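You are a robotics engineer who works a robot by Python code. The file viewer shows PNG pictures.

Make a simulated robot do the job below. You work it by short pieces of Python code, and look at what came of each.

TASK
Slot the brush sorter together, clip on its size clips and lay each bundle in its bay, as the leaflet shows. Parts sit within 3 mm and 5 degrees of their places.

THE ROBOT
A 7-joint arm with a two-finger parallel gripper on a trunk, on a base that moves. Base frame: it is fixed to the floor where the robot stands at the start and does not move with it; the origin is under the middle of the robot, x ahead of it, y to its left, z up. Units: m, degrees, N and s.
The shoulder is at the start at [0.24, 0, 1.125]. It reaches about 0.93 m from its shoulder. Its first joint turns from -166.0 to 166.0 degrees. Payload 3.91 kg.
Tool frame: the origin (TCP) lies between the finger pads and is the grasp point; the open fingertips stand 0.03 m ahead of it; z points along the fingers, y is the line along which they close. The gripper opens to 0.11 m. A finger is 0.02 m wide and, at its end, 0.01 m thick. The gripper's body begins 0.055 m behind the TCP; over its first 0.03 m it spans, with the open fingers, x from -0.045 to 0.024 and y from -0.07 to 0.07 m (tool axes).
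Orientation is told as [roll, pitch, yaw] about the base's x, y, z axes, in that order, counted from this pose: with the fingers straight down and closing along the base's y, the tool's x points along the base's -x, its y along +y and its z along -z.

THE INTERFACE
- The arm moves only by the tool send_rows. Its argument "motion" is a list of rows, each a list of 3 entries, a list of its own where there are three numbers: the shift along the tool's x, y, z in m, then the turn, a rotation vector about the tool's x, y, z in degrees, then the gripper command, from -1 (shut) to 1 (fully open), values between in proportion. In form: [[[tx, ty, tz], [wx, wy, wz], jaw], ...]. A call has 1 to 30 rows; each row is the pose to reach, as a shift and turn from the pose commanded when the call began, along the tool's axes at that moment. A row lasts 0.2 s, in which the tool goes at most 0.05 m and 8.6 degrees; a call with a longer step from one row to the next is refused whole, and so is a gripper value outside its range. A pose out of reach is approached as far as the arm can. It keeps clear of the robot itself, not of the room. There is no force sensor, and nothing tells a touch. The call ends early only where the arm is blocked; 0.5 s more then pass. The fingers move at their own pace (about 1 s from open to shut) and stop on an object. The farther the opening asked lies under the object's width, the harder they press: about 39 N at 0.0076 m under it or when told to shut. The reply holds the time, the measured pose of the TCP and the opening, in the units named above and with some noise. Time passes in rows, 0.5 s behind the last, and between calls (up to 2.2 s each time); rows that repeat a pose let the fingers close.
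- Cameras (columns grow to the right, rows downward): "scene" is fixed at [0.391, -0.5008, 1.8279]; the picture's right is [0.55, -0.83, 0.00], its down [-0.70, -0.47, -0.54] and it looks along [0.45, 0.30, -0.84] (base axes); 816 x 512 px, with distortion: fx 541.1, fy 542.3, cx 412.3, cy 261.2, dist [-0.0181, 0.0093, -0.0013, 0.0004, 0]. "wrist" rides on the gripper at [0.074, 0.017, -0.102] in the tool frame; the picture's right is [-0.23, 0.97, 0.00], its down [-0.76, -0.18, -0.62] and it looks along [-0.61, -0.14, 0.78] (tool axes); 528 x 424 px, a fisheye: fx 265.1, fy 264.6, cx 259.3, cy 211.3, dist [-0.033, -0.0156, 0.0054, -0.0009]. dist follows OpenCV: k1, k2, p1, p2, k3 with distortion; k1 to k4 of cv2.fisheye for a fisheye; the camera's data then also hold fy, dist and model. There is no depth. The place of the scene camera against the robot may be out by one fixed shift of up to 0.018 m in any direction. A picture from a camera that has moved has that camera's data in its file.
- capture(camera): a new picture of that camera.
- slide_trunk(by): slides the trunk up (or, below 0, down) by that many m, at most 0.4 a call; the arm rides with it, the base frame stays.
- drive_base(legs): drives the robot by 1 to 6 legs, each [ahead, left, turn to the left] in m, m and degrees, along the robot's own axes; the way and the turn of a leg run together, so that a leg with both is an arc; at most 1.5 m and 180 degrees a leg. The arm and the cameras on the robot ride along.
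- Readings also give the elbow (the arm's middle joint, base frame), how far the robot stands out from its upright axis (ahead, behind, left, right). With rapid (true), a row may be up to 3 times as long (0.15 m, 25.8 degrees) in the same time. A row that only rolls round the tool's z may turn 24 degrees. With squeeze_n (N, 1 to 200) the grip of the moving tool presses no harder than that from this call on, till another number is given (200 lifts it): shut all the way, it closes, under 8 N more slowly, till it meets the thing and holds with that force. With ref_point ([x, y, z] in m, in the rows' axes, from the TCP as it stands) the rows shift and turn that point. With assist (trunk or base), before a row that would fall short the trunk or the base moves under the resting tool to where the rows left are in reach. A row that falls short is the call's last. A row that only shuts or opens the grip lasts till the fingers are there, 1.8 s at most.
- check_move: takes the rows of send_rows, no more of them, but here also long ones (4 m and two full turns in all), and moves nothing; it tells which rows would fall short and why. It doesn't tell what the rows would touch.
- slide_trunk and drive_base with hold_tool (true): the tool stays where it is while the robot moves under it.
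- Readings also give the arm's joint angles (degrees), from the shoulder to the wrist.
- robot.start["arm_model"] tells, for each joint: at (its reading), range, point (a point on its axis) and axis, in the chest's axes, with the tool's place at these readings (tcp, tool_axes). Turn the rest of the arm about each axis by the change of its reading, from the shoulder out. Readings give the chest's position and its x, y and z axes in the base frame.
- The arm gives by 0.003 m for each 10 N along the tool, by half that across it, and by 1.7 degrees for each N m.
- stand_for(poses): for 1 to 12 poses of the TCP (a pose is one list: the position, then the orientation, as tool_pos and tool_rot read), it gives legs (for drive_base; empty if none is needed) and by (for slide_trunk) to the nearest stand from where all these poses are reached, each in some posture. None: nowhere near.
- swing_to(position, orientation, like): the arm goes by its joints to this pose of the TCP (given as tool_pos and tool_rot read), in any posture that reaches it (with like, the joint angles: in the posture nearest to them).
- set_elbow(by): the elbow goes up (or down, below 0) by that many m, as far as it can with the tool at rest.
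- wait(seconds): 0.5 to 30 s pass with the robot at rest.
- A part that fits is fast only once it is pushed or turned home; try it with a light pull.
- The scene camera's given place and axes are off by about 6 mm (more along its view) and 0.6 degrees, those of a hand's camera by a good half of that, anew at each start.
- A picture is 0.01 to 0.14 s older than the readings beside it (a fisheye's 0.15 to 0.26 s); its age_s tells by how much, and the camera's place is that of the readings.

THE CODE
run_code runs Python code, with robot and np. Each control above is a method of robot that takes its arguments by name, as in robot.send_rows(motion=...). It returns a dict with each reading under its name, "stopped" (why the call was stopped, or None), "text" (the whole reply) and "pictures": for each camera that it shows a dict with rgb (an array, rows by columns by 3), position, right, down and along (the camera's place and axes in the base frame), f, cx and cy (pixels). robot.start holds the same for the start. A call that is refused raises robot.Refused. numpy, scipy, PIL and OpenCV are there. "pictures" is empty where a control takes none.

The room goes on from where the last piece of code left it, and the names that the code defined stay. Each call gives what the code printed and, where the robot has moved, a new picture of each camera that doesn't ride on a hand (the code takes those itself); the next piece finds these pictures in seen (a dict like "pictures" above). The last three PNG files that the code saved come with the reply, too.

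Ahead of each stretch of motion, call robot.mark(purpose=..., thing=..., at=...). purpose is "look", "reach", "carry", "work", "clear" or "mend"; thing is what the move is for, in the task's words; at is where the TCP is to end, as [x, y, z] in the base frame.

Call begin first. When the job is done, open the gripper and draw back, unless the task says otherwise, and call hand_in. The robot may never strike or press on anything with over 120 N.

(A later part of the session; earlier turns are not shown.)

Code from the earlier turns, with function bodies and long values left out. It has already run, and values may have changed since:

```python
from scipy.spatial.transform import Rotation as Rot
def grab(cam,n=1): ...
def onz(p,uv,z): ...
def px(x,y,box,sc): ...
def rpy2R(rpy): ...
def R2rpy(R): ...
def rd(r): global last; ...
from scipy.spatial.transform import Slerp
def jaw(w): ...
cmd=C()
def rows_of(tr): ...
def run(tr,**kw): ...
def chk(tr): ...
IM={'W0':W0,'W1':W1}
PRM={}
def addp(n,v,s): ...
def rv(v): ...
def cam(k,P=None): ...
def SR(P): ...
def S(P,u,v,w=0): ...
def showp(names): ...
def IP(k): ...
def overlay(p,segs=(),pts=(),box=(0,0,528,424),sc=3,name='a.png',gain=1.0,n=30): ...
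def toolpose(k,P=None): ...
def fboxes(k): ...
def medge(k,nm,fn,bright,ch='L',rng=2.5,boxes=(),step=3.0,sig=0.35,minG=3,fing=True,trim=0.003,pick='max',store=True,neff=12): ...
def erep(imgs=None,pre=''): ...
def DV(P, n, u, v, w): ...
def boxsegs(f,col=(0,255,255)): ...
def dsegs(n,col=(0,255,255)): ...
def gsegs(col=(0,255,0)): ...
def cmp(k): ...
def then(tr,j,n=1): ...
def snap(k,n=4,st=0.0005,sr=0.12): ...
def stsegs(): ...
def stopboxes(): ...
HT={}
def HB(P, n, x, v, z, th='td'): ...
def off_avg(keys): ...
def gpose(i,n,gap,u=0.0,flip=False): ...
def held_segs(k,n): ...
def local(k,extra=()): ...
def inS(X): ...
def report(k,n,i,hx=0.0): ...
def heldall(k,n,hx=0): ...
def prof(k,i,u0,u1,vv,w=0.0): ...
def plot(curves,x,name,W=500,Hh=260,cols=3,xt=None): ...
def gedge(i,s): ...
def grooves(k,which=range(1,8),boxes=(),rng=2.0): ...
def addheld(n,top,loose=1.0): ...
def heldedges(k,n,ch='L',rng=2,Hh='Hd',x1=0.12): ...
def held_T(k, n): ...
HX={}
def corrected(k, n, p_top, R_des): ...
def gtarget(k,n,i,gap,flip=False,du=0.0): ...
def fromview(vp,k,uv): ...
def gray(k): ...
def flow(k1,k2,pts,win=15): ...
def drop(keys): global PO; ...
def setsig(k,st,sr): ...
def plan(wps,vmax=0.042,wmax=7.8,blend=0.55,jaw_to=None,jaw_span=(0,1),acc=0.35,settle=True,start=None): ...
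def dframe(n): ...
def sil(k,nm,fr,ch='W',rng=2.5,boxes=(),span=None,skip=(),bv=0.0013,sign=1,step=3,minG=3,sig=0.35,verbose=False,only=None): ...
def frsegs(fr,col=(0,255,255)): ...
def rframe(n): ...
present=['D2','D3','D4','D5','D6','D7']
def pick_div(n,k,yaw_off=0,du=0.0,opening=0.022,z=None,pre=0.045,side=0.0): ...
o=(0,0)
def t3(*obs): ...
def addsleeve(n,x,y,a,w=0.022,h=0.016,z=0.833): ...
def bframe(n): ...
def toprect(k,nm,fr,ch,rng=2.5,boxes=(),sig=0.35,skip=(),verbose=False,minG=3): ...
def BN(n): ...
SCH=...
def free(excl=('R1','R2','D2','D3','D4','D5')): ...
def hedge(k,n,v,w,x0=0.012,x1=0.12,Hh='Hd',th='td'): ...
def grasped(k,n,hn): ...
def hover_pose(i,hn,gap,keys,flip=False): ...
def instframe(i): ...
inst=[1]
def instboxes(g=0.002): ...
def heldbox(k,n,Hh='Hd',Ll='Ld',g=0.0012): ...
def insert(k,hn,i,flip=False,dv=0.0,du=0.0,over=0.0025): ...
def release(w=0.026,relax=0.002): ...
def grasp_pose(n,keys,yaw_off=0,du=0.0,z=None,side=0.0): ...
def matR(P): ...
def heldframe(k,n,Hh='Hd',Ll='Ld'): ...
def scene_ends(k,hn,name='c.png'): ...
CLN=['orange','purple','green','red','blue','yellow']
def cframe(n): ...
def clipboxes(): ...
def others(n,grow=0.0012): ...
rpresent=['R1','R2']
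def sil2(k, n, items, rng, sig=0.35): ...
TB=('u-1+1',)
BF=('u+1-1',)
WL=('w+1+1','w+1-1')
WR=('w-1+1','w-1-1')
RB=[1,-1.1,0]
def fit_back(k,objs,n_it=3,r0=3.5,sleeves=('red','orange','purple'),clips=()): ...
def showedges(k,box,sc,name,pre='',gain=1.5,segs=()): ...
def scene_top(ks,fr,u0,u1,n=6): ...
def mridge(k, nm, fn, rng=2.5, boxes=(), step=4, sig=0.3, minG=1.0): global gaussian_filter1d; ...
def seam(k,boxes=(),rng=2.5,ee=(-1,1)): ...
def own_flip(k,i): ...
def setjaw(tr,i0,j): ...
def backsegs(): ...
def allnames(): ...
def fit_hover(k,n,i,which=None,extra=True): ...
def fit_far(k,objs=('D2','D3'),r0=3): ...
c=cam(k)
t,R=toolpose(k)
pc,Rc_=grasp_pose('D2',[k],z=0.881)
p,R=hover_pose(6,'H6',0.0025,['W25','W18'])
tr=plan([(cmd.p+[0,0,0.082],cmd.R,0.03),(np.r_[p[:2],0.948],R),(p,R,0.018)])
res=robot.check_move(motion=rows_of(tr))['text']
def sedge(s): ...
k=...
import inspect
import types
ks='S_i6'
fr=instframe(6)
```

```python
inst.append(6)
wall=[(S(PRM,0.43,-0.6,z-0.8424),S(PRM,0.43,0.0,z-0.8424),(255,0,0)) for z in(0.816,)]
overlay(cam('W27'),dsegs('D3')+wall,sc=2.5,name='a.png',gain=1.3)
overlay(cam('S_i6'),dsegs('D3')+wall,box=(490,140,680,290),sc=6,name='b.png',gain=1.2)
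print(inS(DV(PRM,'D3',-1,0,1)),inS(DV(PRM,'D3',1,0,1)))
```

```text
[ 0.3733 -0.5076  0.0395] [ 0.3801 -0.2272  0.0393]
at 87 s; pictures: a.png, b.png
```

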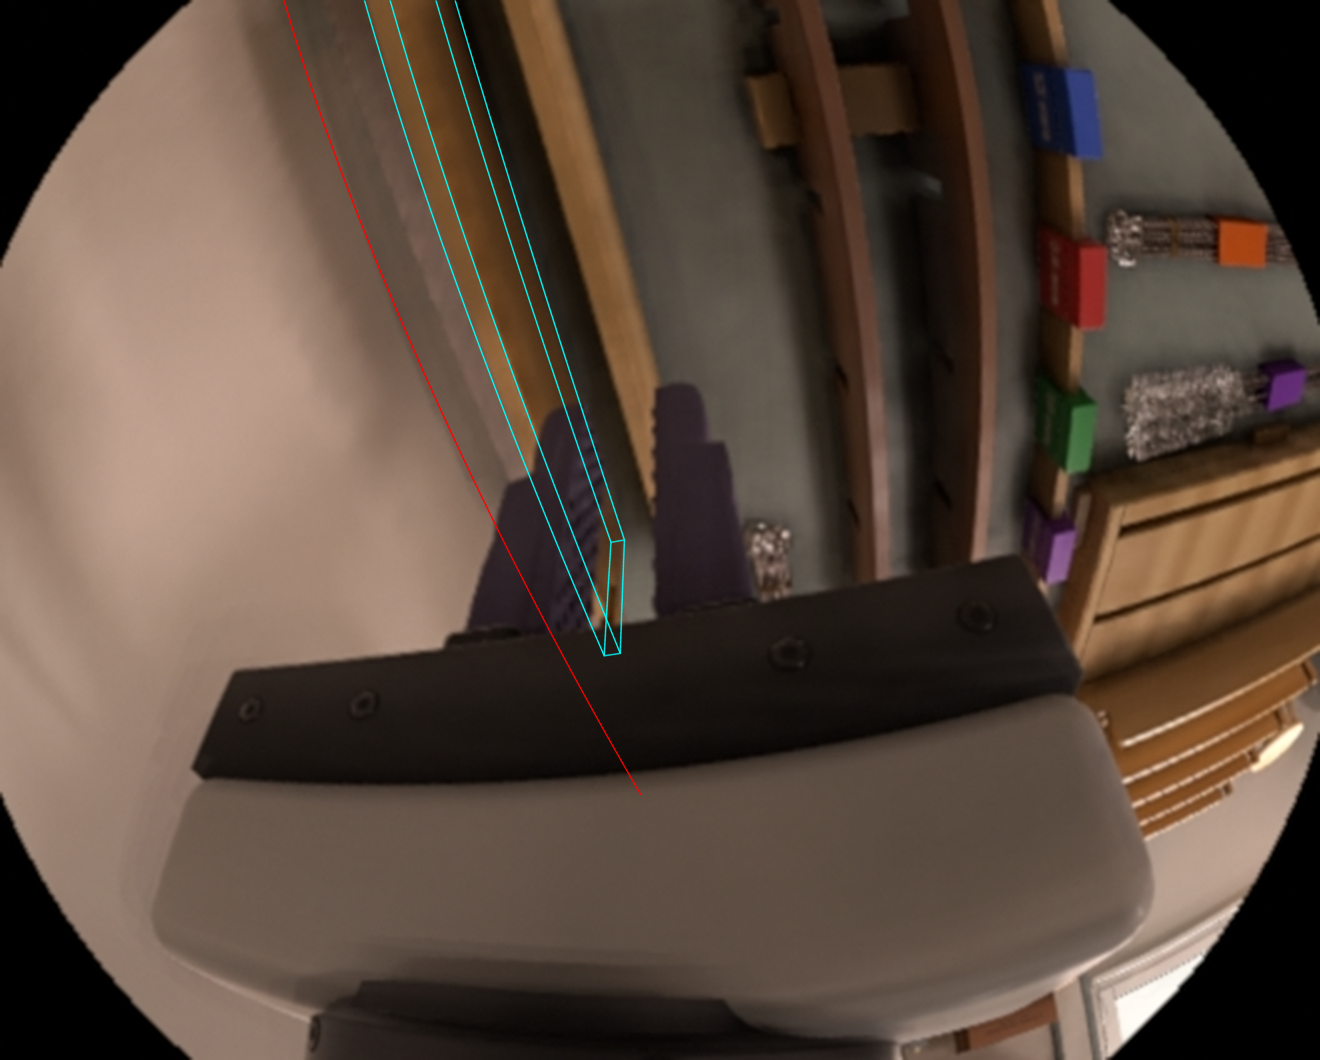

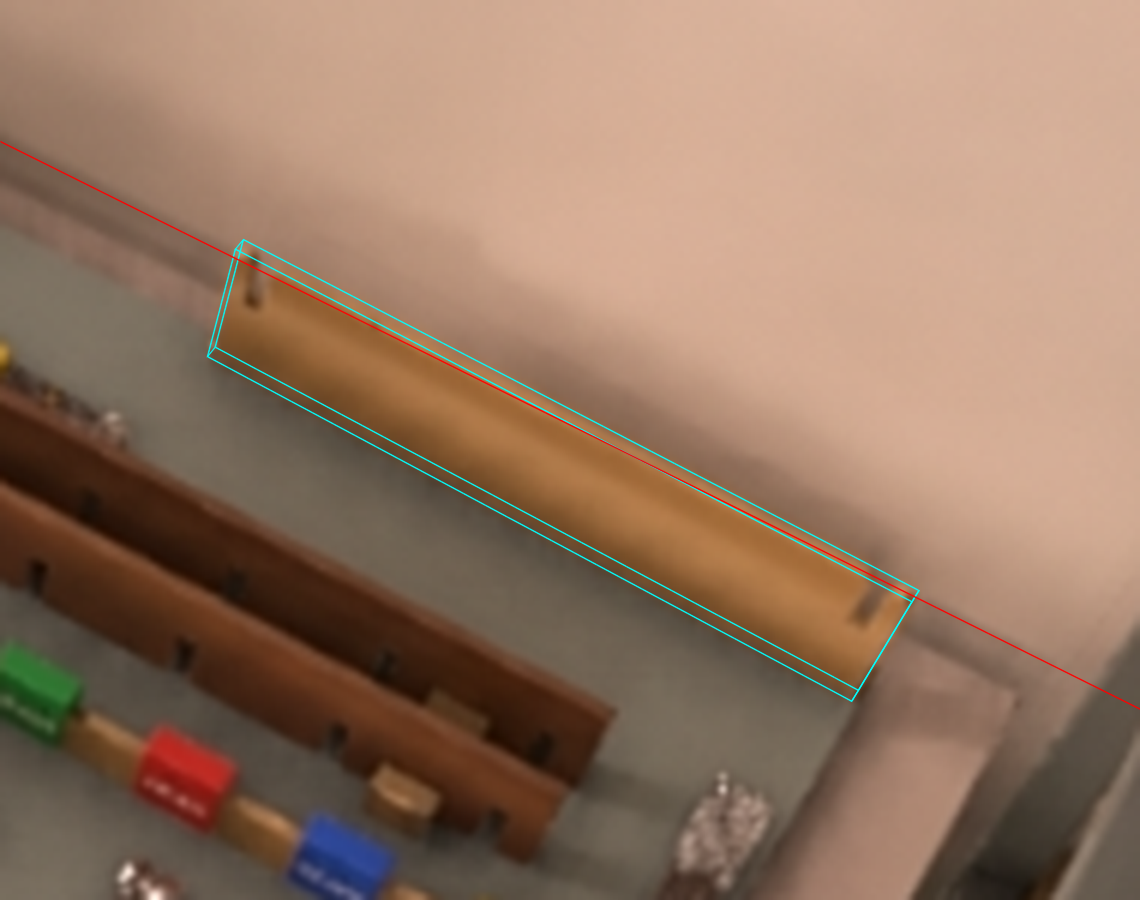

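```python
a=PRM['D3_a']; dax=np.array([np.cos(a),np.sin(a),0]); nax=np.array([np.sin(a),-np.cos(a),0])
th=np.radians(20)
Rg=rv(-th*dax)@rpy2R([0,0,np.degrees(a)])
print(Rg[:,2],R2rpy(Rg))
dp,dR=off_avg(['W27','W28']); print(dp)
g=DV(PRM,'D3',0,0,1); g=g-nax*0.0052; g[2]=0.8800
g=g+dp; Rg_=dR@Rg
rel=release(0.02,0.002)
p0=rel[-1][0]
R_mid=Slerp([0,1],Rot.from_matrix([cmd.R,Rg_]))(0.8).as_matrix()
tr=plan([(p0+[0,0,0.05],cmd.R),(g+[-0.06,0.04,0.075],R_mid),(g+[-0.004,0,0.055],Rg_),(g,Rg_,0.022)],start=rel[-1])
tr=setjaw(tr,5,jaw(0.034))
print(len(tr)); 
for p,R,j in tr: print(p.round(3),R2rpy(R).round(0),round(j,2), 'corner u',round(inS(p+R@[0,-0.065,-0.055])[0],3))
chk(rel+tr)
```

```text
[ 0.3414 -0.0199 -0.9397] [-20.       0.      86.6697]
[-0.0006 -0.0006  0.0015]
20
[ 0.852 -0.144  0.905] [ 0.  0. -2.] -0.64 corner u 0.001
[ 0.856 -0.147  0.928] [ 0. -0. -1.] -0.64 corner u 0.005
[ 0.877 -0.162  0.942] [-1. -1.  4.] -0.64 corner u 0.031
[ 0.907 -0.183  0.945] [-2. -2. 11.] -0.64 corner u 0.069
[ 0.938 -0.204  0.946] [-4. -3. 18.] -0.64 corner u 0.106
[ 0.969 -0.226  0.948] [-6. -3. 25.] -0.38 corner u 0.143
[ 1.    -0.247  0.949] [-8. -4. 33.] -0.38 corner u 0.18
[ 1.031 -0.269  0.951] [-9. -4. 40.] -0.38 corner u 0.216
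[ 1.061 -0.29   0.952] [-11.  -4.  47.] -0.38 corner u 0.251
[ 1.092 -0.312  0.953] [-13.  -4.  55.] -0.38 corner u 0.286
[ 1.123 -0.333  0.955] [-15.  -3.  62.] -0.38 corner u 0.319
[ 1.152 -0.354  0.954] [-17.  -3.  69.] -0.38 corner u 0.35
[ 1.177 -0.371  0.948] [-18.  -2.  76.] -0.38 corner u 0.376
[ 1.198 -0.387  0.939] [-20.  -1.  83.] -0.38 corner u 0.397
[ 1.21  -0.394  0.925] [-20.   0.  86.] -0.38 corner u 0.408
[ 1.213 -0.395  0.905] [-20.   0.  87.] -0.38 corner u 0.411
[ 1.214 -0.395  0.89 ] [-20.   0.  87.] -0.38 corner u 0.412
[ 1.214 -0.395  0.883] [-20.   0.  87.] -0.38 corner u 0.413
[ 1.215 -0.395  0.882] [-20.   0.  87.] -0.38 corner u 0.413
[ 1.215 -0.395  0.882] [-20.   0.  87.] -0.38 corner u 0.413
every row is in reach
at 87 s; pictures: scene
```

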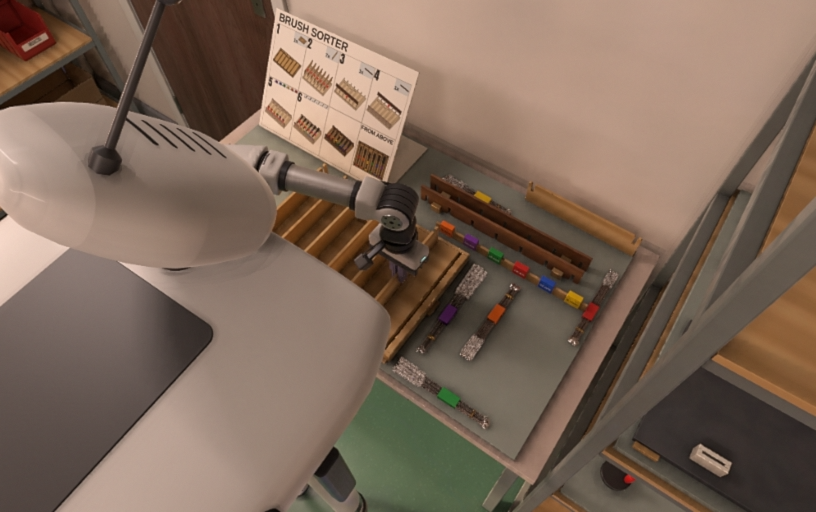

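```python
tr=plan([(p0+[0,0,0.06],cmd.R),(g+[-0.06,0.04,0.08],R_mid),(g+[-0.002,0,0.06],Rg_),(g,Rg_,0.022)],start=rel[-1])
tr=setjaw(tr,5,jaw(0.034))
run(release(0.02,0.002))
robot.mark(purpose='reach',thing='divider',at=[float(x) for x in g])
run(tr)
snap('W30')
overlay(cam('W30'),backsegs(),sc=2.5,name='a.png',gain=1.3)
```

```text
t 87.9 stop None pos [0.8523, -0.1435, 0.8919] rot [0.5, 0.1, -2.0] w 0.02 q [-72.5, 94.8, 94.2, 144.6, 90.7, 84.2, 110.3] base [0.3238, -0.1486, 0.3] chest z 1.1084
   rows 2 err mm [0.5 0.6 0.1] deg [ 0.24 -0.05 -0.04]
t 92.0 stop None pos [1.2129, -0.3948, 0.88] rot [-20.4, 0.1, 86.9] w 0.034 q [-12.3, 91.4, 98.5, 71.2, 103.5, 71.2, 30.8] base [0.3238, -0.1486, 0.3] chest z 1.1141
   rows 20 err mm [-1.6  0.6 -1.5] deg [0.   0.   0.07]
at 92 s; pictures: scene, a.png
```

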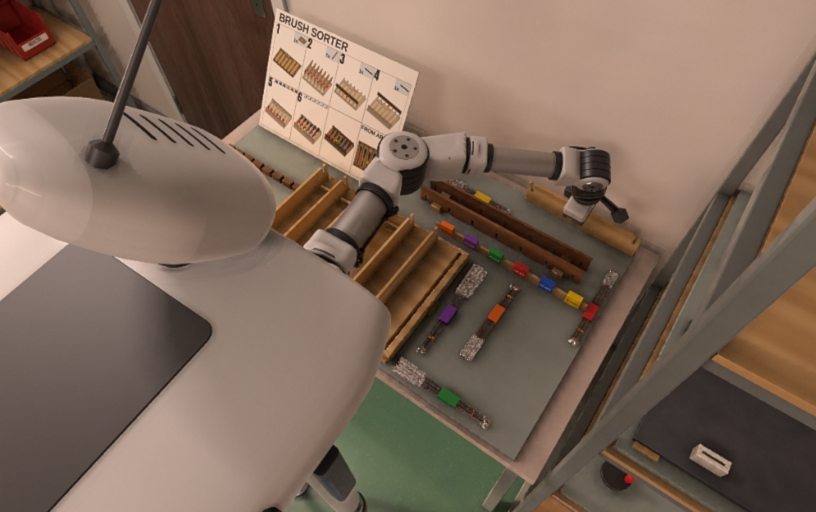

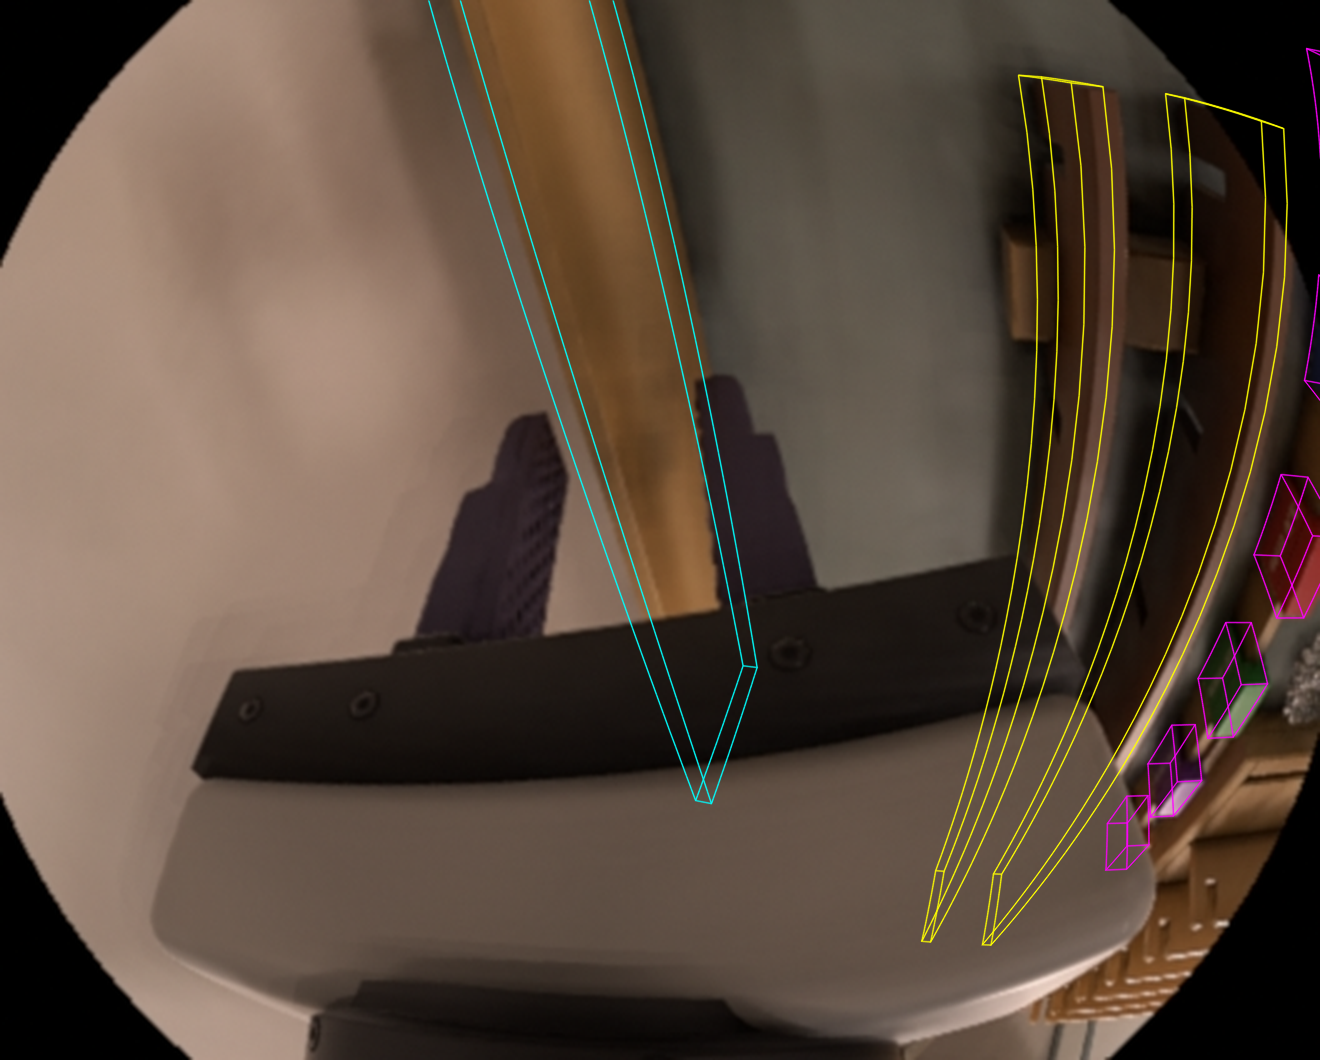

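```python
print(IM['W30']['r'], IM['W30'].get('age_s'))
snap('W31',4,0.005,1.0)
print(IM['W31']['r'], IM['W31'].get('age_s'))
print(np.abs(IM['W31']['rgbf']-IM['W30']['rgbf']).mean())
for k in ('W30','W31','W28','W27'):
    p=IM[k]['raw']; Rt=rpy2R(IM[k]['tool_rot']); print(k,(Rt.T@(p['position']-IM[k]['tool_pos'])).round(4),(Rt.T@p['along']).round(3),(Rt.T@p['right']).round(3))
IM['S_30']=grab('scene',4)
t,R=toolpose('W30')
overlay(cam('S_30'),dsegs('D3')+sum([boxsegs(lambda u,v,w,b=b:b[0]+b[1]@(b[2]*[u,v,2*w-1]),(255,0,0)) for b in fboxes('W30')],[]),box=(510,130,670,270),sc=7,name='b.png',gain=1.2)
```

```text
{'stopped': None, 'taken': ''} 0.232
{'stopped': None, 'taken': ''} 0.232
2.8296378
W30 [ 0.073   0.0158 -0.1017] [-0.606 -0.143  0.782] [-0.23   0.973 -0.001]
W31 [ 0.073   0.0158 -0.1017] [-0.606 -0.143  0.782] [-0.23   0.973 -0.001]
W28 [ 0.0719  0.0169 -0.103 ] [-0.606 -0.143  0.782] [-0.227  0.974  0.002]
W27 [ 0.0741  0.0173 -0.1019] [-0.608 -0.142  0.781] [-0.227  0.974  0.   ]
at 92 s; pictures: b.png
```

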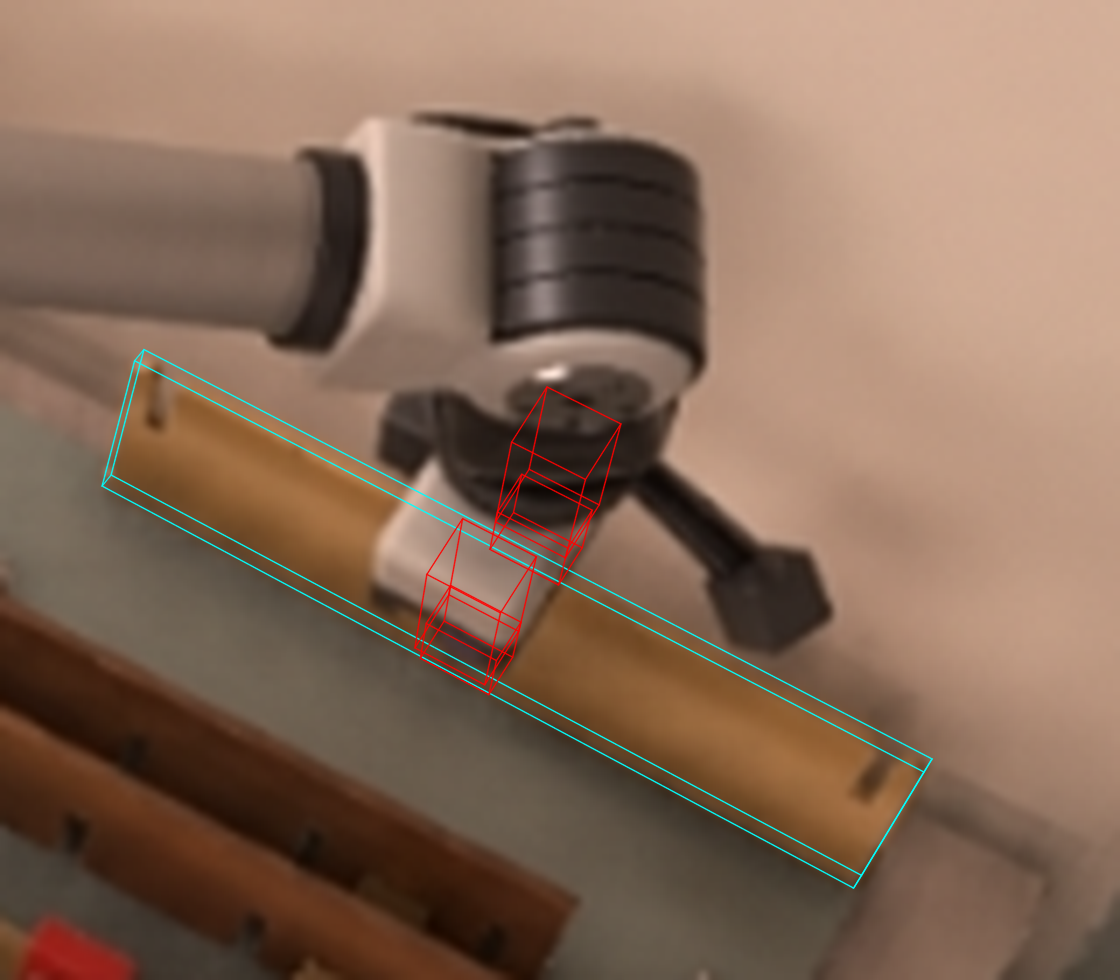

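```python
k='W31'
PRM[k+'_tx']=0.004
for r_ in (6,3,2,1.5):
    o1=sil2(k,'D3',[(TB,'W'),(BF,'W')],r_)
    o2=[sil2(k,n,[(TB+WR,RB)],r_) for n in rpresent]
    for n in('green','purple'): toprect(k,'C'+n,cframe(n),SCH[n],r_,sig=0.7)
    local(k)
print(o1,o2); cmp(k); showp(IP(k)); erep([k]); print(TB,BF,WL,WR)
showedges(k,(0,0,528,424),2.5,'a.png',segs=backsegs(),gain=1.3)
```

```text
{'u-1+1': (84, 0.03, 0.21), 'u+1-1': (47, 0.04, 0.13)} [{}, {'w-1+1': (9, 0.02, 0.14)}]
W31 fit [ 1.2166 -0.3952  0.8813] [-20.45   0.36  86.78] | read [-3.7  0.4 -1.3] [0.26 0.04 0.12] | cmd [-2.  -0.1  0.2] [0.26 0.04 0.05]
W31_tx=2.23(1.22)  W31_ty=-0.07(0.29)  W31_tz=1.66(0.74)  W31_rx=-0.27(0.12)  W31_ry=-0.10(0.29)  W31_rz=-0.06(0.10)  
W31/D3a:u-1+1 n84 -0.03±0.21 | W31/D3b:u+1-1 n47 0.04±0.13 | W31/R2a:w-1+1 n9 0.02±0.15 | W31/Cgreen:tu-1 n14 -0.14±0.06 | W31/Cgreen:tu+1 n14 -0.05±0.10 | W31/Cgreen:tv-1 n4 0.32±0.04 | W31/Cgreen:tv+1 n4 0.00±0.04 | W31/Cpurple:tu-1 n10 0.14±0.10 | W31/Cpurple:tu+1 n10 0.24±0.09 | W31/Cpurple:tv-1 n4 0.08±0.07 | W31/Cpurple:tv+1 n4 -0.02±0.05 | 
('u-1+1',) ('u+1-1',) ('w+1+1', 'w+1-1') ('w-1+1', 'w-1-1')
at 92 s; pictures: a.png
```

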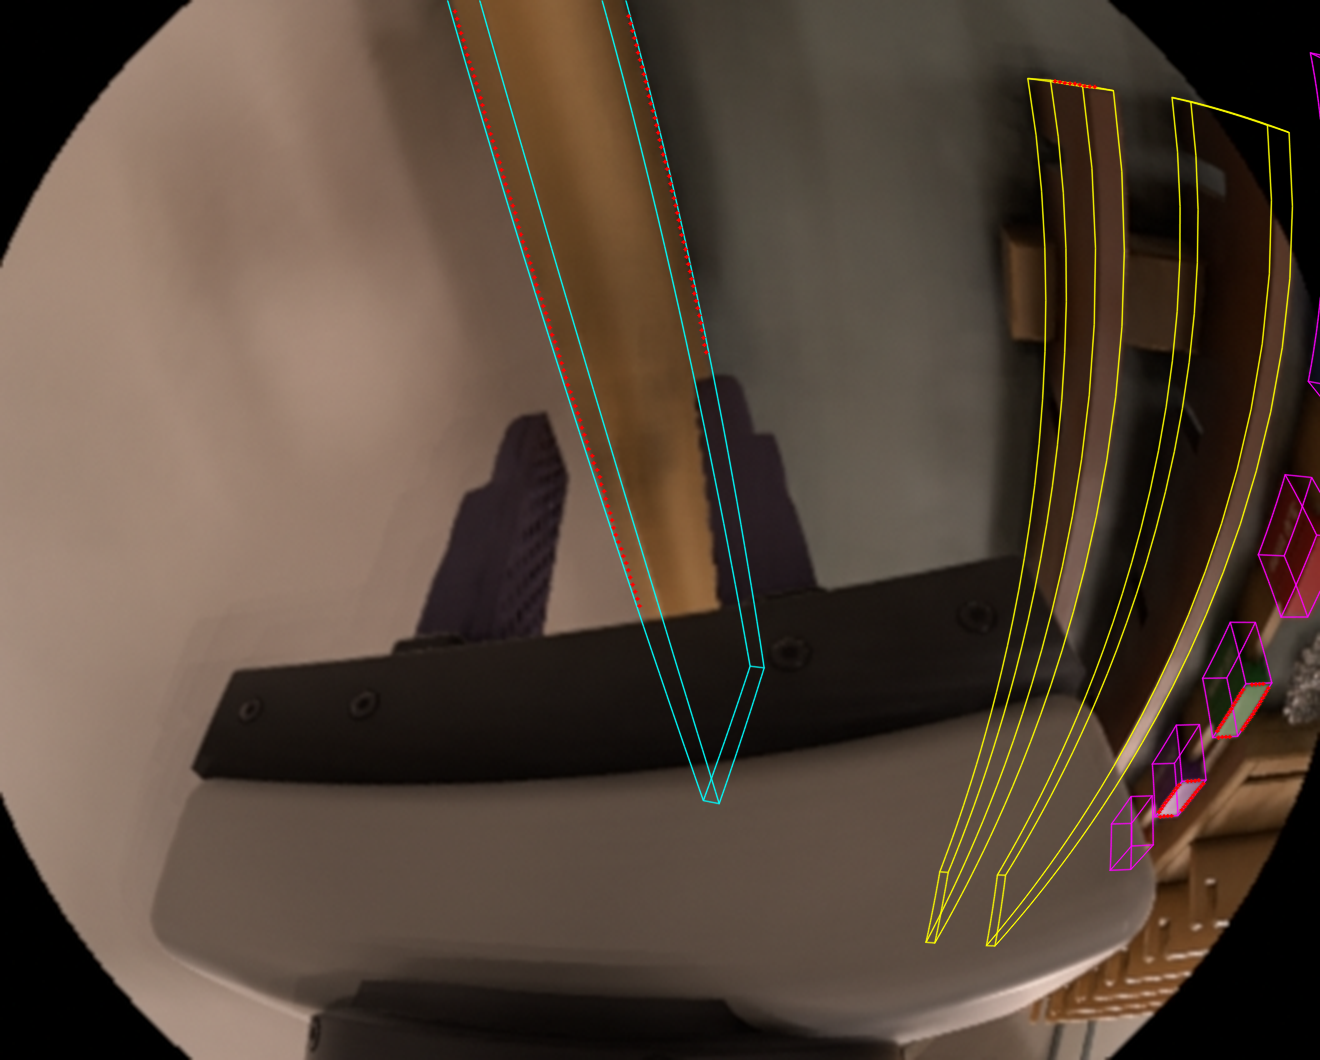

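```python
t,R=toolpose('W31')
for w in(1,0.55): print('board in tool',(R.T@(DV(PRM,'D3',0,0,w)-t)*1000).round(1))
robot.mark(purpose='reach',thing='divider',at=[float(x) for x in cmd.p])
run([(cmd.p,cmd.R,jaw(0.018)),(cmd.p,cmd.R,jaw(0.011)),(cmd.p,cmd.R,-1)])
snap('W32',4,0.002,0.3)
for a_ in IP('W32'): PRM[a_]=PRM[a_.replace('W32','W31')]
loc=R.T@(DV(PRM,'D3',0,0,1)-t)
addheld('H7',loc[2],1.5); HX['H7']=loc[0]
overlay(cam('W32'),frsegs(heldframe('W32','H7')),sc=2.5,name='a.png',gain=1.3)
IM['S_32']=grab('scene',4)
overlay(cam('S_32'),frsegs(heldframe('W32','H7')),box=(510,130,670,270),sc=7,name='b.png',gain=1.2)
```

```text
board in tool [-0.4 -3.4  1.4]
board in tool [-0.5  6.8 28.9]
t 93.6 stop None pos [1.213, -0.3946, 0.88] rot [-20.4, 0.1, 86.9] w 0.005 q [-12.3, 91.4, 98.5, 71.2, 103.5, 71.2, 30.8] base [0.3238, -0.1486, 0.3] chest z 1.114
   rows 3 err mm [-1.5  0.8 -1.5] deg [0.   0.   0.07]
at 94 s; pictures: scene, a.png, b.png
```

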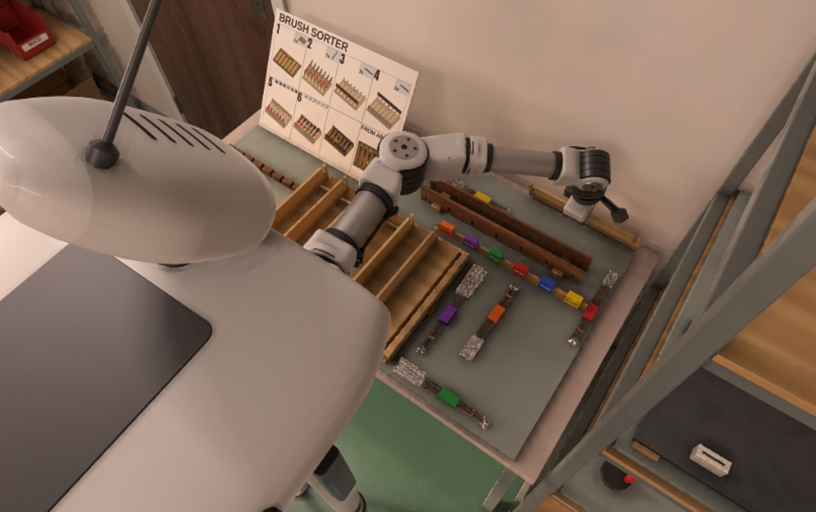

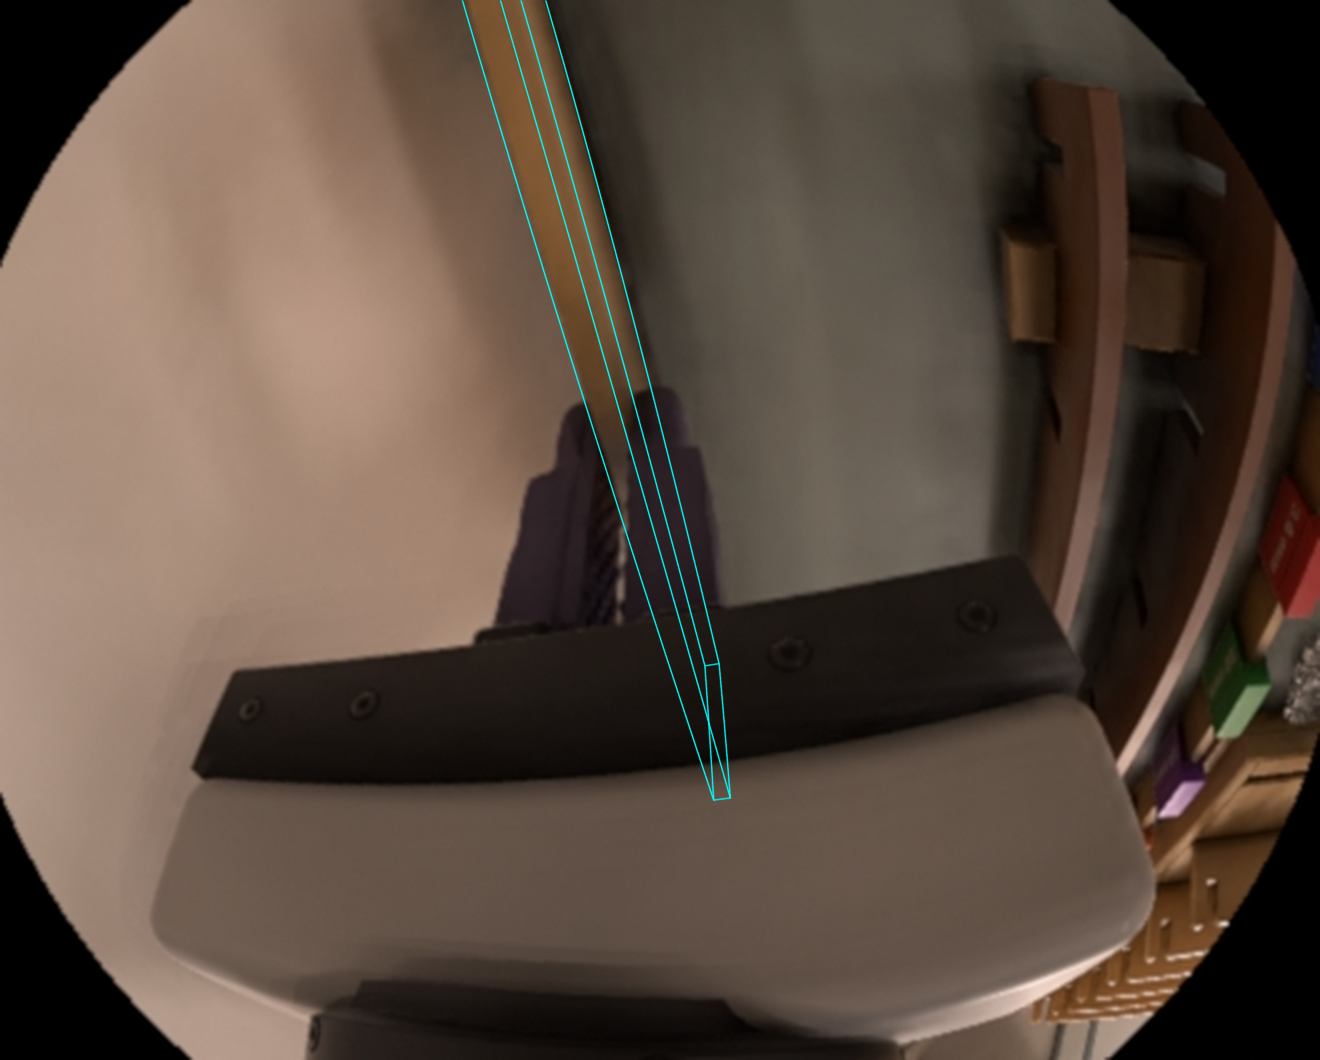

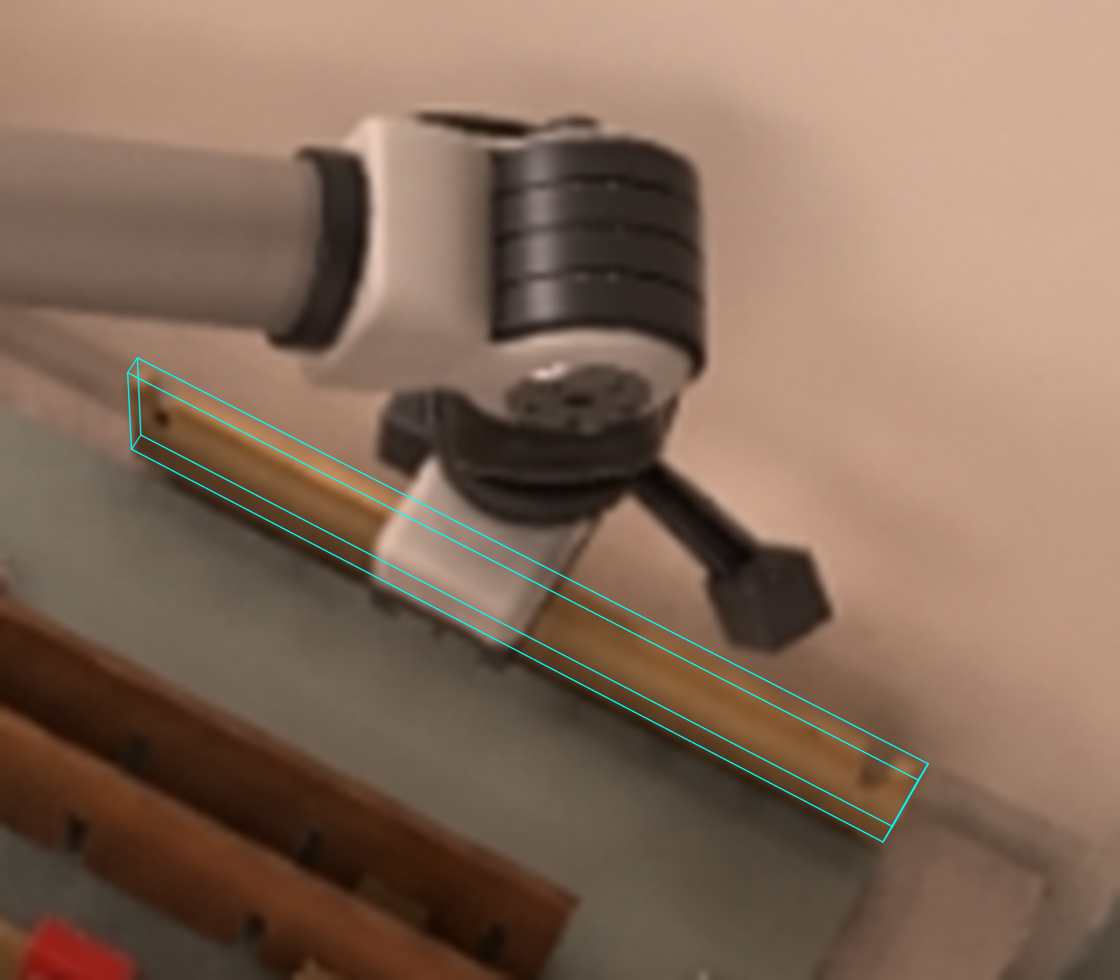

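```python
def edges_tool(k,n,ch='L'):
    # lateral place of the far top edge and near bottom edge, as function of assumed height
    out=[]
    for nm,v,w in(('tb',-1,1),('bf',1,0)):
        t,R=toolpose(k); res=[]
        for x0,x1 in((0.013,0.04),(0.04,0.07),(0.07,0.11)):
            r_=medge(k,'x',hedge(k,n,v,w,x0=x0,x1=x1),R@[0,-v,0],ch,2,store=False,trim=0.0005); res.append(None if r_ is None else r_[1])
        out.append((nm,res))
    return out
sv={a:PRM[a] for a in PRM if a.startswith('H6_') or a.startswith('H5_')}
for a in sv: PRM[a]=0
for ch in('L','W'):
    print(ch,'W28',edges_tool('W28','H6',ch)); print('W29',edges_tool('W29','H6',ch)); print('W24',edges_tool('W24','H5',ch)); print('W25',edges_tool('W25','H5',ch))
    for ht in(0.0,0.0015,0.003):
        HT['H7']=ht; print(ht,edges_tool('W32','H7',ch))
PRM.update(sv)
```

```text
L W28 [('tb', [0.91, 1.2, 1.62]), ('bf', [1.46, 0.82, 0.96])]
W29 [('tb', [0.69, 0.76, 0.94]), ('bf', [-0.07, -0.13, -0.17])]
W24 [('tb', [-0.24, -0.45, -0.57]), ('bf', [0.16, 0.3, 0.32])]
W25 [('tb', [0.04, -0.01, 0.01]), ('bf', [0.21, 0.28, 0.31])]
0.0 [('tb', [1.09, None, 1.96]), ('bf', [0.01, -0.16, -0.14])]
0.0015 [('tb', [0.36, 1.69, 1.53]), ('bf', [0.26, 0.1, 0.1])]
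0.003 [('tb', [-0.19, 0.95, 0.76]), ('bf', [0.51, 0.33, 0.37])]
W W28 [('tb', [0.92, 1.2, 1.54]), ('bf', [-1.67, -1.98, None])]
W29 [('tb', [0.74, 0.92, 1.06]), ('bf', [0.25, 0.23, 0.05])]
W24 [('tb', [-0.1, -0.49, -0.64]), ('bf', [0.0, 0.17, 0.33])]
W25 [('tb', [0.23, 0.18, 0.35]), ('bf', [0.33, 0.24, 0.06])]
0.0 [('tb', [1.41, 1.47, 1.58]), ('bf', [0.16, -0.15, -0.27])]
0.0015 [('tb', [0.7, 0.75, 0.84]), ('bf', [0.41, 0.1, -0.03])]
0.003 [('tb', [0.03, 0.04, 0.07]), ('bf', [0.68, 0.32, 0.23])]
at 94 s; pictures: none, as the robot has not moved
```

```python
HT['H7']=0.0022; present.remove('D3')
def boxdist(X,boxes):
    d=[]
    for c,R,h in boxes:
        q=np.abs((X-c)@R)-h; d.append((np.linalg.norm(np.maximum(q,0),axis=1)+np.minimum(q.max(1),0)).min())
    return np.array(d)
def boardpts(hx,ht,L,H,n=40):
    xs=np.linspace(-L/2,L/2,n)+hx
    return np.array([[x,0,z] for x in xs for z in(ht,ht+H/2,ht+H)])
def dense(tr,start=None,n=3):
    out=[]; p0,R0=(cmd.p,cmd.R) if start is None else start[:2]
    for p,R,j in tr:
        for s in np.arange(1,n+1)/n: out.append((p0+(p-p0)*s,R0@rv(s*Rot.from_matrix(R0.T@R).as_rotvec()),j))
        p0,R0=p,R
    return out
pH,RH=hover_pose(7,'H7',0.0045,['W25','W29'])
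p0=cmd.p.copy(); R0=cmd.R.copy()
def mix(Ra,Rb,s): return Ra@rv(s*Rot.from_matrix(Ra.T@Rb).as_rotvec())
Rv=rpy2R([0,0,86.7])
tr=plan([(p0+[-0.03,0.003,0.065],mix(R0,Rv,0.35)),(p0+[-0.11,0.05,0.09],mix(Rv,RH,0.17)@np.eye(3)),(pH+[0.03,-0.02,0.055],mix(Rv,RH,0.93)),(pH+[0,-0.002,0.035],RH),(pH,RH,0.02)])
B=boardpts(HX['H7'],HT['H7'],PRM['Ld'],PRM['Hd'])
obst=instboxes(0)+[rframe(n)(PRM) for n in rpresent]+clipboxes()
for p,R,j in tr:
    X=p+B@R.T; d=boxdist(X,obst); U=np.array([inS(x) for x in X])
    print(p.round(3),R2rpy(R).round(0),'min d',round(d.min(),3),d.argmin(),'umax',U[:,0].max().round(3),'ymin',X[:,1].min().round(3),'zmin',X[:,2].min().round(3))
print(robot.check_move(motion=rows_of(tr))['text'])
```

```text
[ 1.212 -0.395  0.887] [-0.  0.  3.] min d 0.089 7 umax 0.395 ymin -0.535 zmin 0.824
[ 1.207 -0.395  0.899] [0. 0. 8.] min d 0.074 7 umax 0.403 ymin -0.534 zmin 0.835
[ 1.199 -0.394  0.915] [ 0.  0. 16.] min d 0.055 7 umax 0.413 ymin -0.53 zmin 0.852
[ 1.191 -0.393  0.932] [ 0.  0. 24.] min d 0.037 7 umax 0.422 ymin -0.524 zmin 0.868
[ 1.179 -0.389  0.946] [ 0.  0. 31.] min d 0.018 7 umax 0.426 ymin -0.512 zmin 0.882
[ 1.159 -0.378  0.954] [ 2.  1. 39.] min d 0.026 7 umax 0.418 ymin -0.491 zmin 0.887
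[ 1.137 -0.364  0.961] [ 3.  1. 46.] min d 0.033 7 umax 0.405 ymin -0.466 zmin 0.891
[ 1.115 -0.352  0.968] [ 4.  1. 53.] min d 0.037 7 umax 0.389 ymin -0.441 zmin 0.894
[ 1.098 -0.342  0.971] [ 6.  2. 52.] min d 0.038 7 umax 0.369 ymin -0.432 zmin 0.894
[ 1.084 -0.335  0.971] [ 7.  2. 46.] min d 0.035 7 umax 0.345 ymin -0.437 zmin 0.891
[ 1.071 -0.328  0.971] [ 8.  3. 38.] min d 0.03 7 umax 0.318 ymin -0.442 zmin 0.889
[ 1.058 -0.321  0.971] [ 9.  4. 30.] min d 0.022 7 umax 0.29 ymin -0.444 zmin 0.886
[ 1.045 -0.314  0.971] [ 9.  6. 23.] min d 0.022 7 umax 0.26 ymin -0.445 zmin 0.885
[ 1.032 -0.308  0.971] [10.  7. 15.] min d 0.017 6 umax 0.229 ymin -0.443 zmin 0.883
[ 1.019 -0.301  0.971] [10.  8.  8.] min d 0.032 12 umax 0.198 ymin -0.438 zmin 0.882
[ 1.006 -0.294  0.97 ] [11. 10.  0.] min d 0.032 12 umax 0.178 ymin -0.431 zmin 0.881
[ 0.993 -0.287  0.97 ] [11. 11. -7.] min d 0.051 12 umax 0.184 ymin -0.422 zmin 0.881
[ 0.98 -0.28  0.97] [ 10.  12. -15.] min d 0.051 5 umax 0.188 ymin -0.41 zmin 0.881
[ 0.967 -0.274  0.97 ] [ 10.  14. -23.] min d 0.051 5 umax 0.192 ymin -0.396 zmin 0.882
[ 0.954 -0.267  0.97 ] [ 10.  15. -30.] min d 0.05 5 umax 0.194 ymin -0.379 zmin 0.883
[ 0.941 -0.26   0.97 ] [  9.  16. -38.] min d 0.049 5 umax 0.195 ymin -0.361 zmin 0.885
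[ 0.928 -0.253  0.97 ] [  8.  17. -46.] min d 0.048 5 umax 0.194 ymin -0.34 zmin 0.887
[ 0.915 -0.247  0.97 ] [  7.  18. -54.] min d 0.048 5 umax 0.191 ymin -0.318 zmin 0.889
[ 0.902 -0.24   0.969] [  6.  19. -62.] min d 0.05 5 umax 0.186 ymin -0.295 zmin 0.892
[ 0.889 -0.233  0.969] [  5.  20. -70.] min d 0.054 5 umax 0.178 ymin -0.271 zmin 0.894
[ 0.874 -0.225  0.964] [  3.  20. -78.] min d 0.052 9 umax 0.165 ymin -0.244 zmin 0.893
[ 0.858 -0.215  0.953] [  2.  20. -85.] min d 0.044 9 umax 0.149 ymin -0.218 zmin 0.884
[ 0.85  -0.209  0.936] [  1.  20. -88.] min d 0.038 9 umax 0.141 ymin -0.214 zmin 0.868
[ 0.85  -0.208  0.922] [  1.  20. -89.] min d 0.035 9 umax 0.141 ymin -0.213 zmin 0.855
[ 0.85  -0.208  0.915] [  1.  20. -89.] min d 0.035 9 umax 0.14 ymin -0.213 zmin 0.848
[ 0.85  -0.208  0.914] [  1.  20. -89.] min d 0.035 9 umax 0.14 ymin -0.213 zmin 0.847
[ 0.85  -0.208  0.914] [  1.  20. -89.] min d 0.035 9 umax 0.14 ymin -0.213 zmin 0.847
Traceback (most recent call last):
  File "code90", line 26, in <module>
    print(robot.check_move(motion=rows_of(tr))['text'])
          ~~~~~~~~~~~~~~~~^^^^^^^^^^^^^^^^^^^^
Refused: the rows must be a list of 1 to 30 entries
at 94 s; pictures: none, as the robot has not moved
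```

```python
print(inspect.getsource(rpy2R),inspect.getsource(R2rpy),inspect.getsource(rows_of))
R0=np.diag([-1.,1,-1])
import dis,builtins
def gl(code):
    s={i.argval for i in dis.get_instructions(code) if i.opname=='LOAD_GLOBAL'}
    for c in code.co_consts:
        if isinstance(c,types.CodeType): s|=gl(c)
    return s
used=set()
for n,v in list(globals().items()):
    if isinstance(v,types.FunctionType) and v.__globals__ is globals(): used|=gl(v.__code__)
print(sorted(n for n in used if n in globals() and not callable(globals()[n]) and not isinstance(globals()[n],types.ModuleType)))
print(R2rpy(cmd.R),last['tool_rot'])
```

```text
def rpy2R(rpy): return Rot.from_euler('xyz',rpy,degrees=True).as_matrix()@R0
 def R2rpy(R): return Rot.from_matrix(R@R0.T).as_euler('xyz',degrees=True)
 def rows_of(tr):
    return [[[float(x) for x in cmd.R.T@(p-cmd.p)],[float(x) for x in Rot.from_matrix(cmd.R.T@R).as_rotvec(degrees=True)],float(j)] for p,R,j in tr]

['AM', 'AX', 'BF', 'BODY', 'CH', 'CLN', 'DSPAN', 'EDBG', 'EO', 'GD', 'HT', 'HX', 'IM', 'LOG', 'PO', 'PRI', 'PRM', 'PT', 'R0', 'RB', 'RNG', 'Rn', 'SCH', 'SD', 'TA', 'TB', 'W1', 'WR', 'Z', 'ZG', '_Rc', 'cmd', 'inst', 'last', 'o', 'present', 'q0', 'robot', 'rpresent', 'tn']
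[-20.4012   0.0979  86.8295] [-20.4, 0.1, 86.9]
at 94 s; pictures: none, as the robot has not moved
```

```python
_run=run
def run(tr,**kw):
    assert np.allclose(R0,np.diag([-1.,1,-1])) and np.linalg.norm(cmd.p-last['tool_pos'])<0.02
    return _run(tr,**kw)
def pathinfo(tr,Bp,obst,every=1):
    for p,R,j in tr[::every]:
        X=p+Bp@R.T; d=boxdist(X,obst); U=(X-S(PRM,0,0,0))@SR(PRM)
        print(p.round(3),R2rpy(R).round(0),'j %.2f'%j,'min d',round(d.min(),3),d.argmin(),'umax',U[:,0].max().round(3),'xmin',X[:,0].min().round(3),'y',X[:,1].min().round(3),X[:,1].max().round(3),'zmin',X[:,2].min().round(3))
pH,RH=hover_pose(7,'H7',0.0045,['W25','W29'])
pa=cmd.p.copy(); Ra=cmd.R.copy()
Rv=rpy2R([0,0,86.7])
tr=plan([(pa+[-0.03,0.003,0.07],mix(Ra,Rv,0.35)),(pa+[-0.11,0.05,0.09],mix(Rv,RH,0.17)),(pH+[0.03,-0.02,0.055],mix(Rv,RH,0.93)),(pH+[0,-0.002,0.035],RH),(pH,RH,0.02)])
Bp=boardpts(HX['H7'],HT['H7'],PRM['Ld'],PRM['Hd'])
obst=instboxes(0)+[rframe(n)(PRM) for n in rpresent]+clipboxes()
pathinfo(tr,Bp,obst)
print(robot.check_move(motion=rows_of(tr))['text'])
```

```text
[ 1.209 -0.395  0.895] [-19.   0.  87.] j -1.00 min d 0.089 7 umax 0.39 xmin 1.202 y -0.536 -0.254 zmin 0.831
[ 1.197 -0.393  0.92 ] [-16.   0.  87.] j -1.00 min d 0.085 7 umax 0.376 xmin 1.19 y -0.534 -0.253 zmin 0.856
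[ 1.177 -0.387  0.949] [-12.  -0.  85.] j -1.00 min d 0.066 7 umax 0.355 xmin 1.165 y -0.527 -0.247 zmin 0.882
[ 1.149 -0.371  0.96 ] [-7. -0. 80.] j -1.00 min d 0.033 7 umax 0.333 xmin 1.125 y -0.51 -0.233 zmin 0.892
[ 1.119 -0.354  0.968] [-3. -0. 74.] j -1.00 min d 0.033 7 umax 0.311 xmin 1.081 y -0.489 -0.219 zmin 0.899
[ 1.091 -0.338  0.971] [-0. -0. 67.] j -1.00 min d 0.037 6 umax 0.296 xmin 1.037 y -0.468 -0.209 zmin 0.903
[ 1.065 -0.325  0.971] [-0.  0. 60.] j -1.00 min d 0.037 7 umax 0.286 xmin 0.995 y -0.446 -0.203 zmin 0.904
[ 1.04  -0.312  0.971] [ 0.  0. 52.] j -1.00 min d 0.036 7 umax 0.276 xmin 0.955 y -0.422 -0.2 zmin 0.903
[ 1.015 -0.298  0.971] [-0.  0. 45.] j -1.00 min d 0.036 6 umax 0.265 xmin 0.915 y -0.397 -0.2 zmin 0.903
[ 0.989 -0.285  0.97 ] [-0.  0. 37.] j -1.00 min d 0.036 6 umax 0.251 xmin 0.878 y -0.37 -0.2 zmin 0.903
[ 0.964 -0.272  0.97 ] [-0.  0. 30.] j -1.00 min d 0.036 6 umax 0.236 xmin 0.842 y -0.341 -0.203 zmin 0.902
[ 0.939 -0.259  0.97 ] [-0.  0. 22.] j -1.00 min d 0.038 6 umax 0.219 xmin 0.809 y -0.311 -0.206 zmin 0.902
[ 0.913 -0.245  0.969] [-0.  0. 14.] j -1.00 min d 0.048 6 umax 0.2 xmin 0.778 y -0.28 -0.211 zmin 0.902
[ 0.887 -0.232  0.967] [-0.  0.  7.] j -1.00 min d 0.049 9 umax 0.177 xmin 0.749 y -0.248 -0.215 zmin 0.9
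[ 0.862 -0.217  0.955] [-0.  0.  1.] j -1.00 min d 0.043 9 umax 0.153 xmin 0.722 y -0.219 -0.216 zmin 0.887
[ 0.85  -0.21   0.936] [-0.  0. -2.] j -1.00 min d 0.038 9 umax 0.141 xmin 0.711 y -0.214 -0.205 zmin 0.868
[ 0.85  -0.208  0.922] [-0.  0. -2.] j -1.00 min d 0.035 9 umax 0.141 xmin 0.71 y -0.213 -0.204 zmin 0.855
[ 0.85  -0.208  0.915] [-0.  0. -2.] j -1.00 min d 0.035 9 umax 0.14 xmin 0.71 y -0.213 -0.203 zmin 0.848
[ 0.85  -0.208  0.914] [-0.  0. -2.] j -1.00 min d 0.035 9 umax 0.14 xmin 0.71 y -0.213 -0.203 zmin 0.847
[ 0.85  -0.208  0.914] [-0.  0. -2.] j -1.00 min d 0.035 9 umax 0.14 xmin 0.71 y -0.213 -0.203 zmin 0.847
every row is in reach
at 94 s; pictures: scene
```

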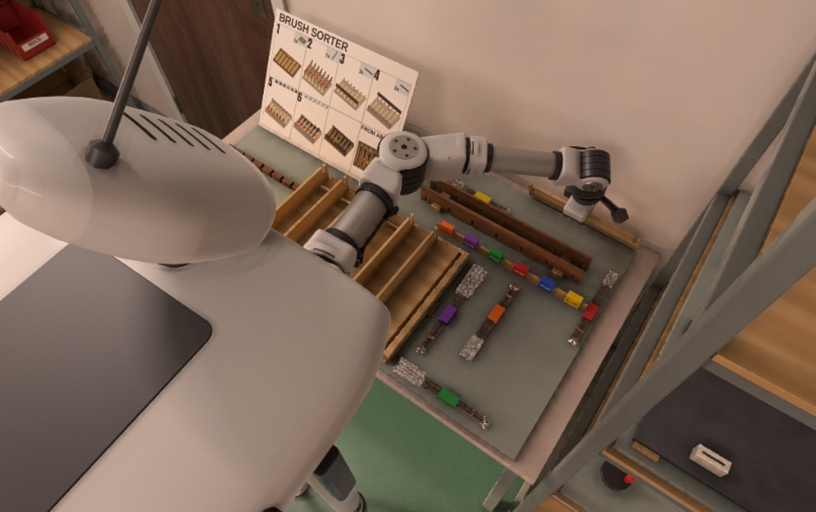

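```python
robot.mark(purpose='carry',thing='divider',at=[float(x) for x in pH])
run(tr)
snap('W33',4,0.0006,0.15)
k='W33'
overlay(cam(k),frsegs(heldframe(k,'H7'))+[gedge(7,1)(PRM)+((255,0,0),),sedge(-1)(PRM)+((255,0,0),)]+frsegs(instframe(6),(255,255,0))+frsegs(instframe(5),(255,255,0)),sc=2.5,name='a.png',gain=1.3)
```

```text
t 97.7 stop None pos [0.8481, -0.2074, 0.9149] rot [0.0, 0.1, -2.0] w 0.005 q [-60.3, 89.7, 89.1, 144.2, 89.5, 90.7, 98.4] base [0.3238, -0.1486, 0.3] chest z 1.1146
   rows 20 err mm [-1.4  0.5  0.8] deg [ 0.02  0.06 -0.  ]
at 98 s; pictures: scene, a.png
```

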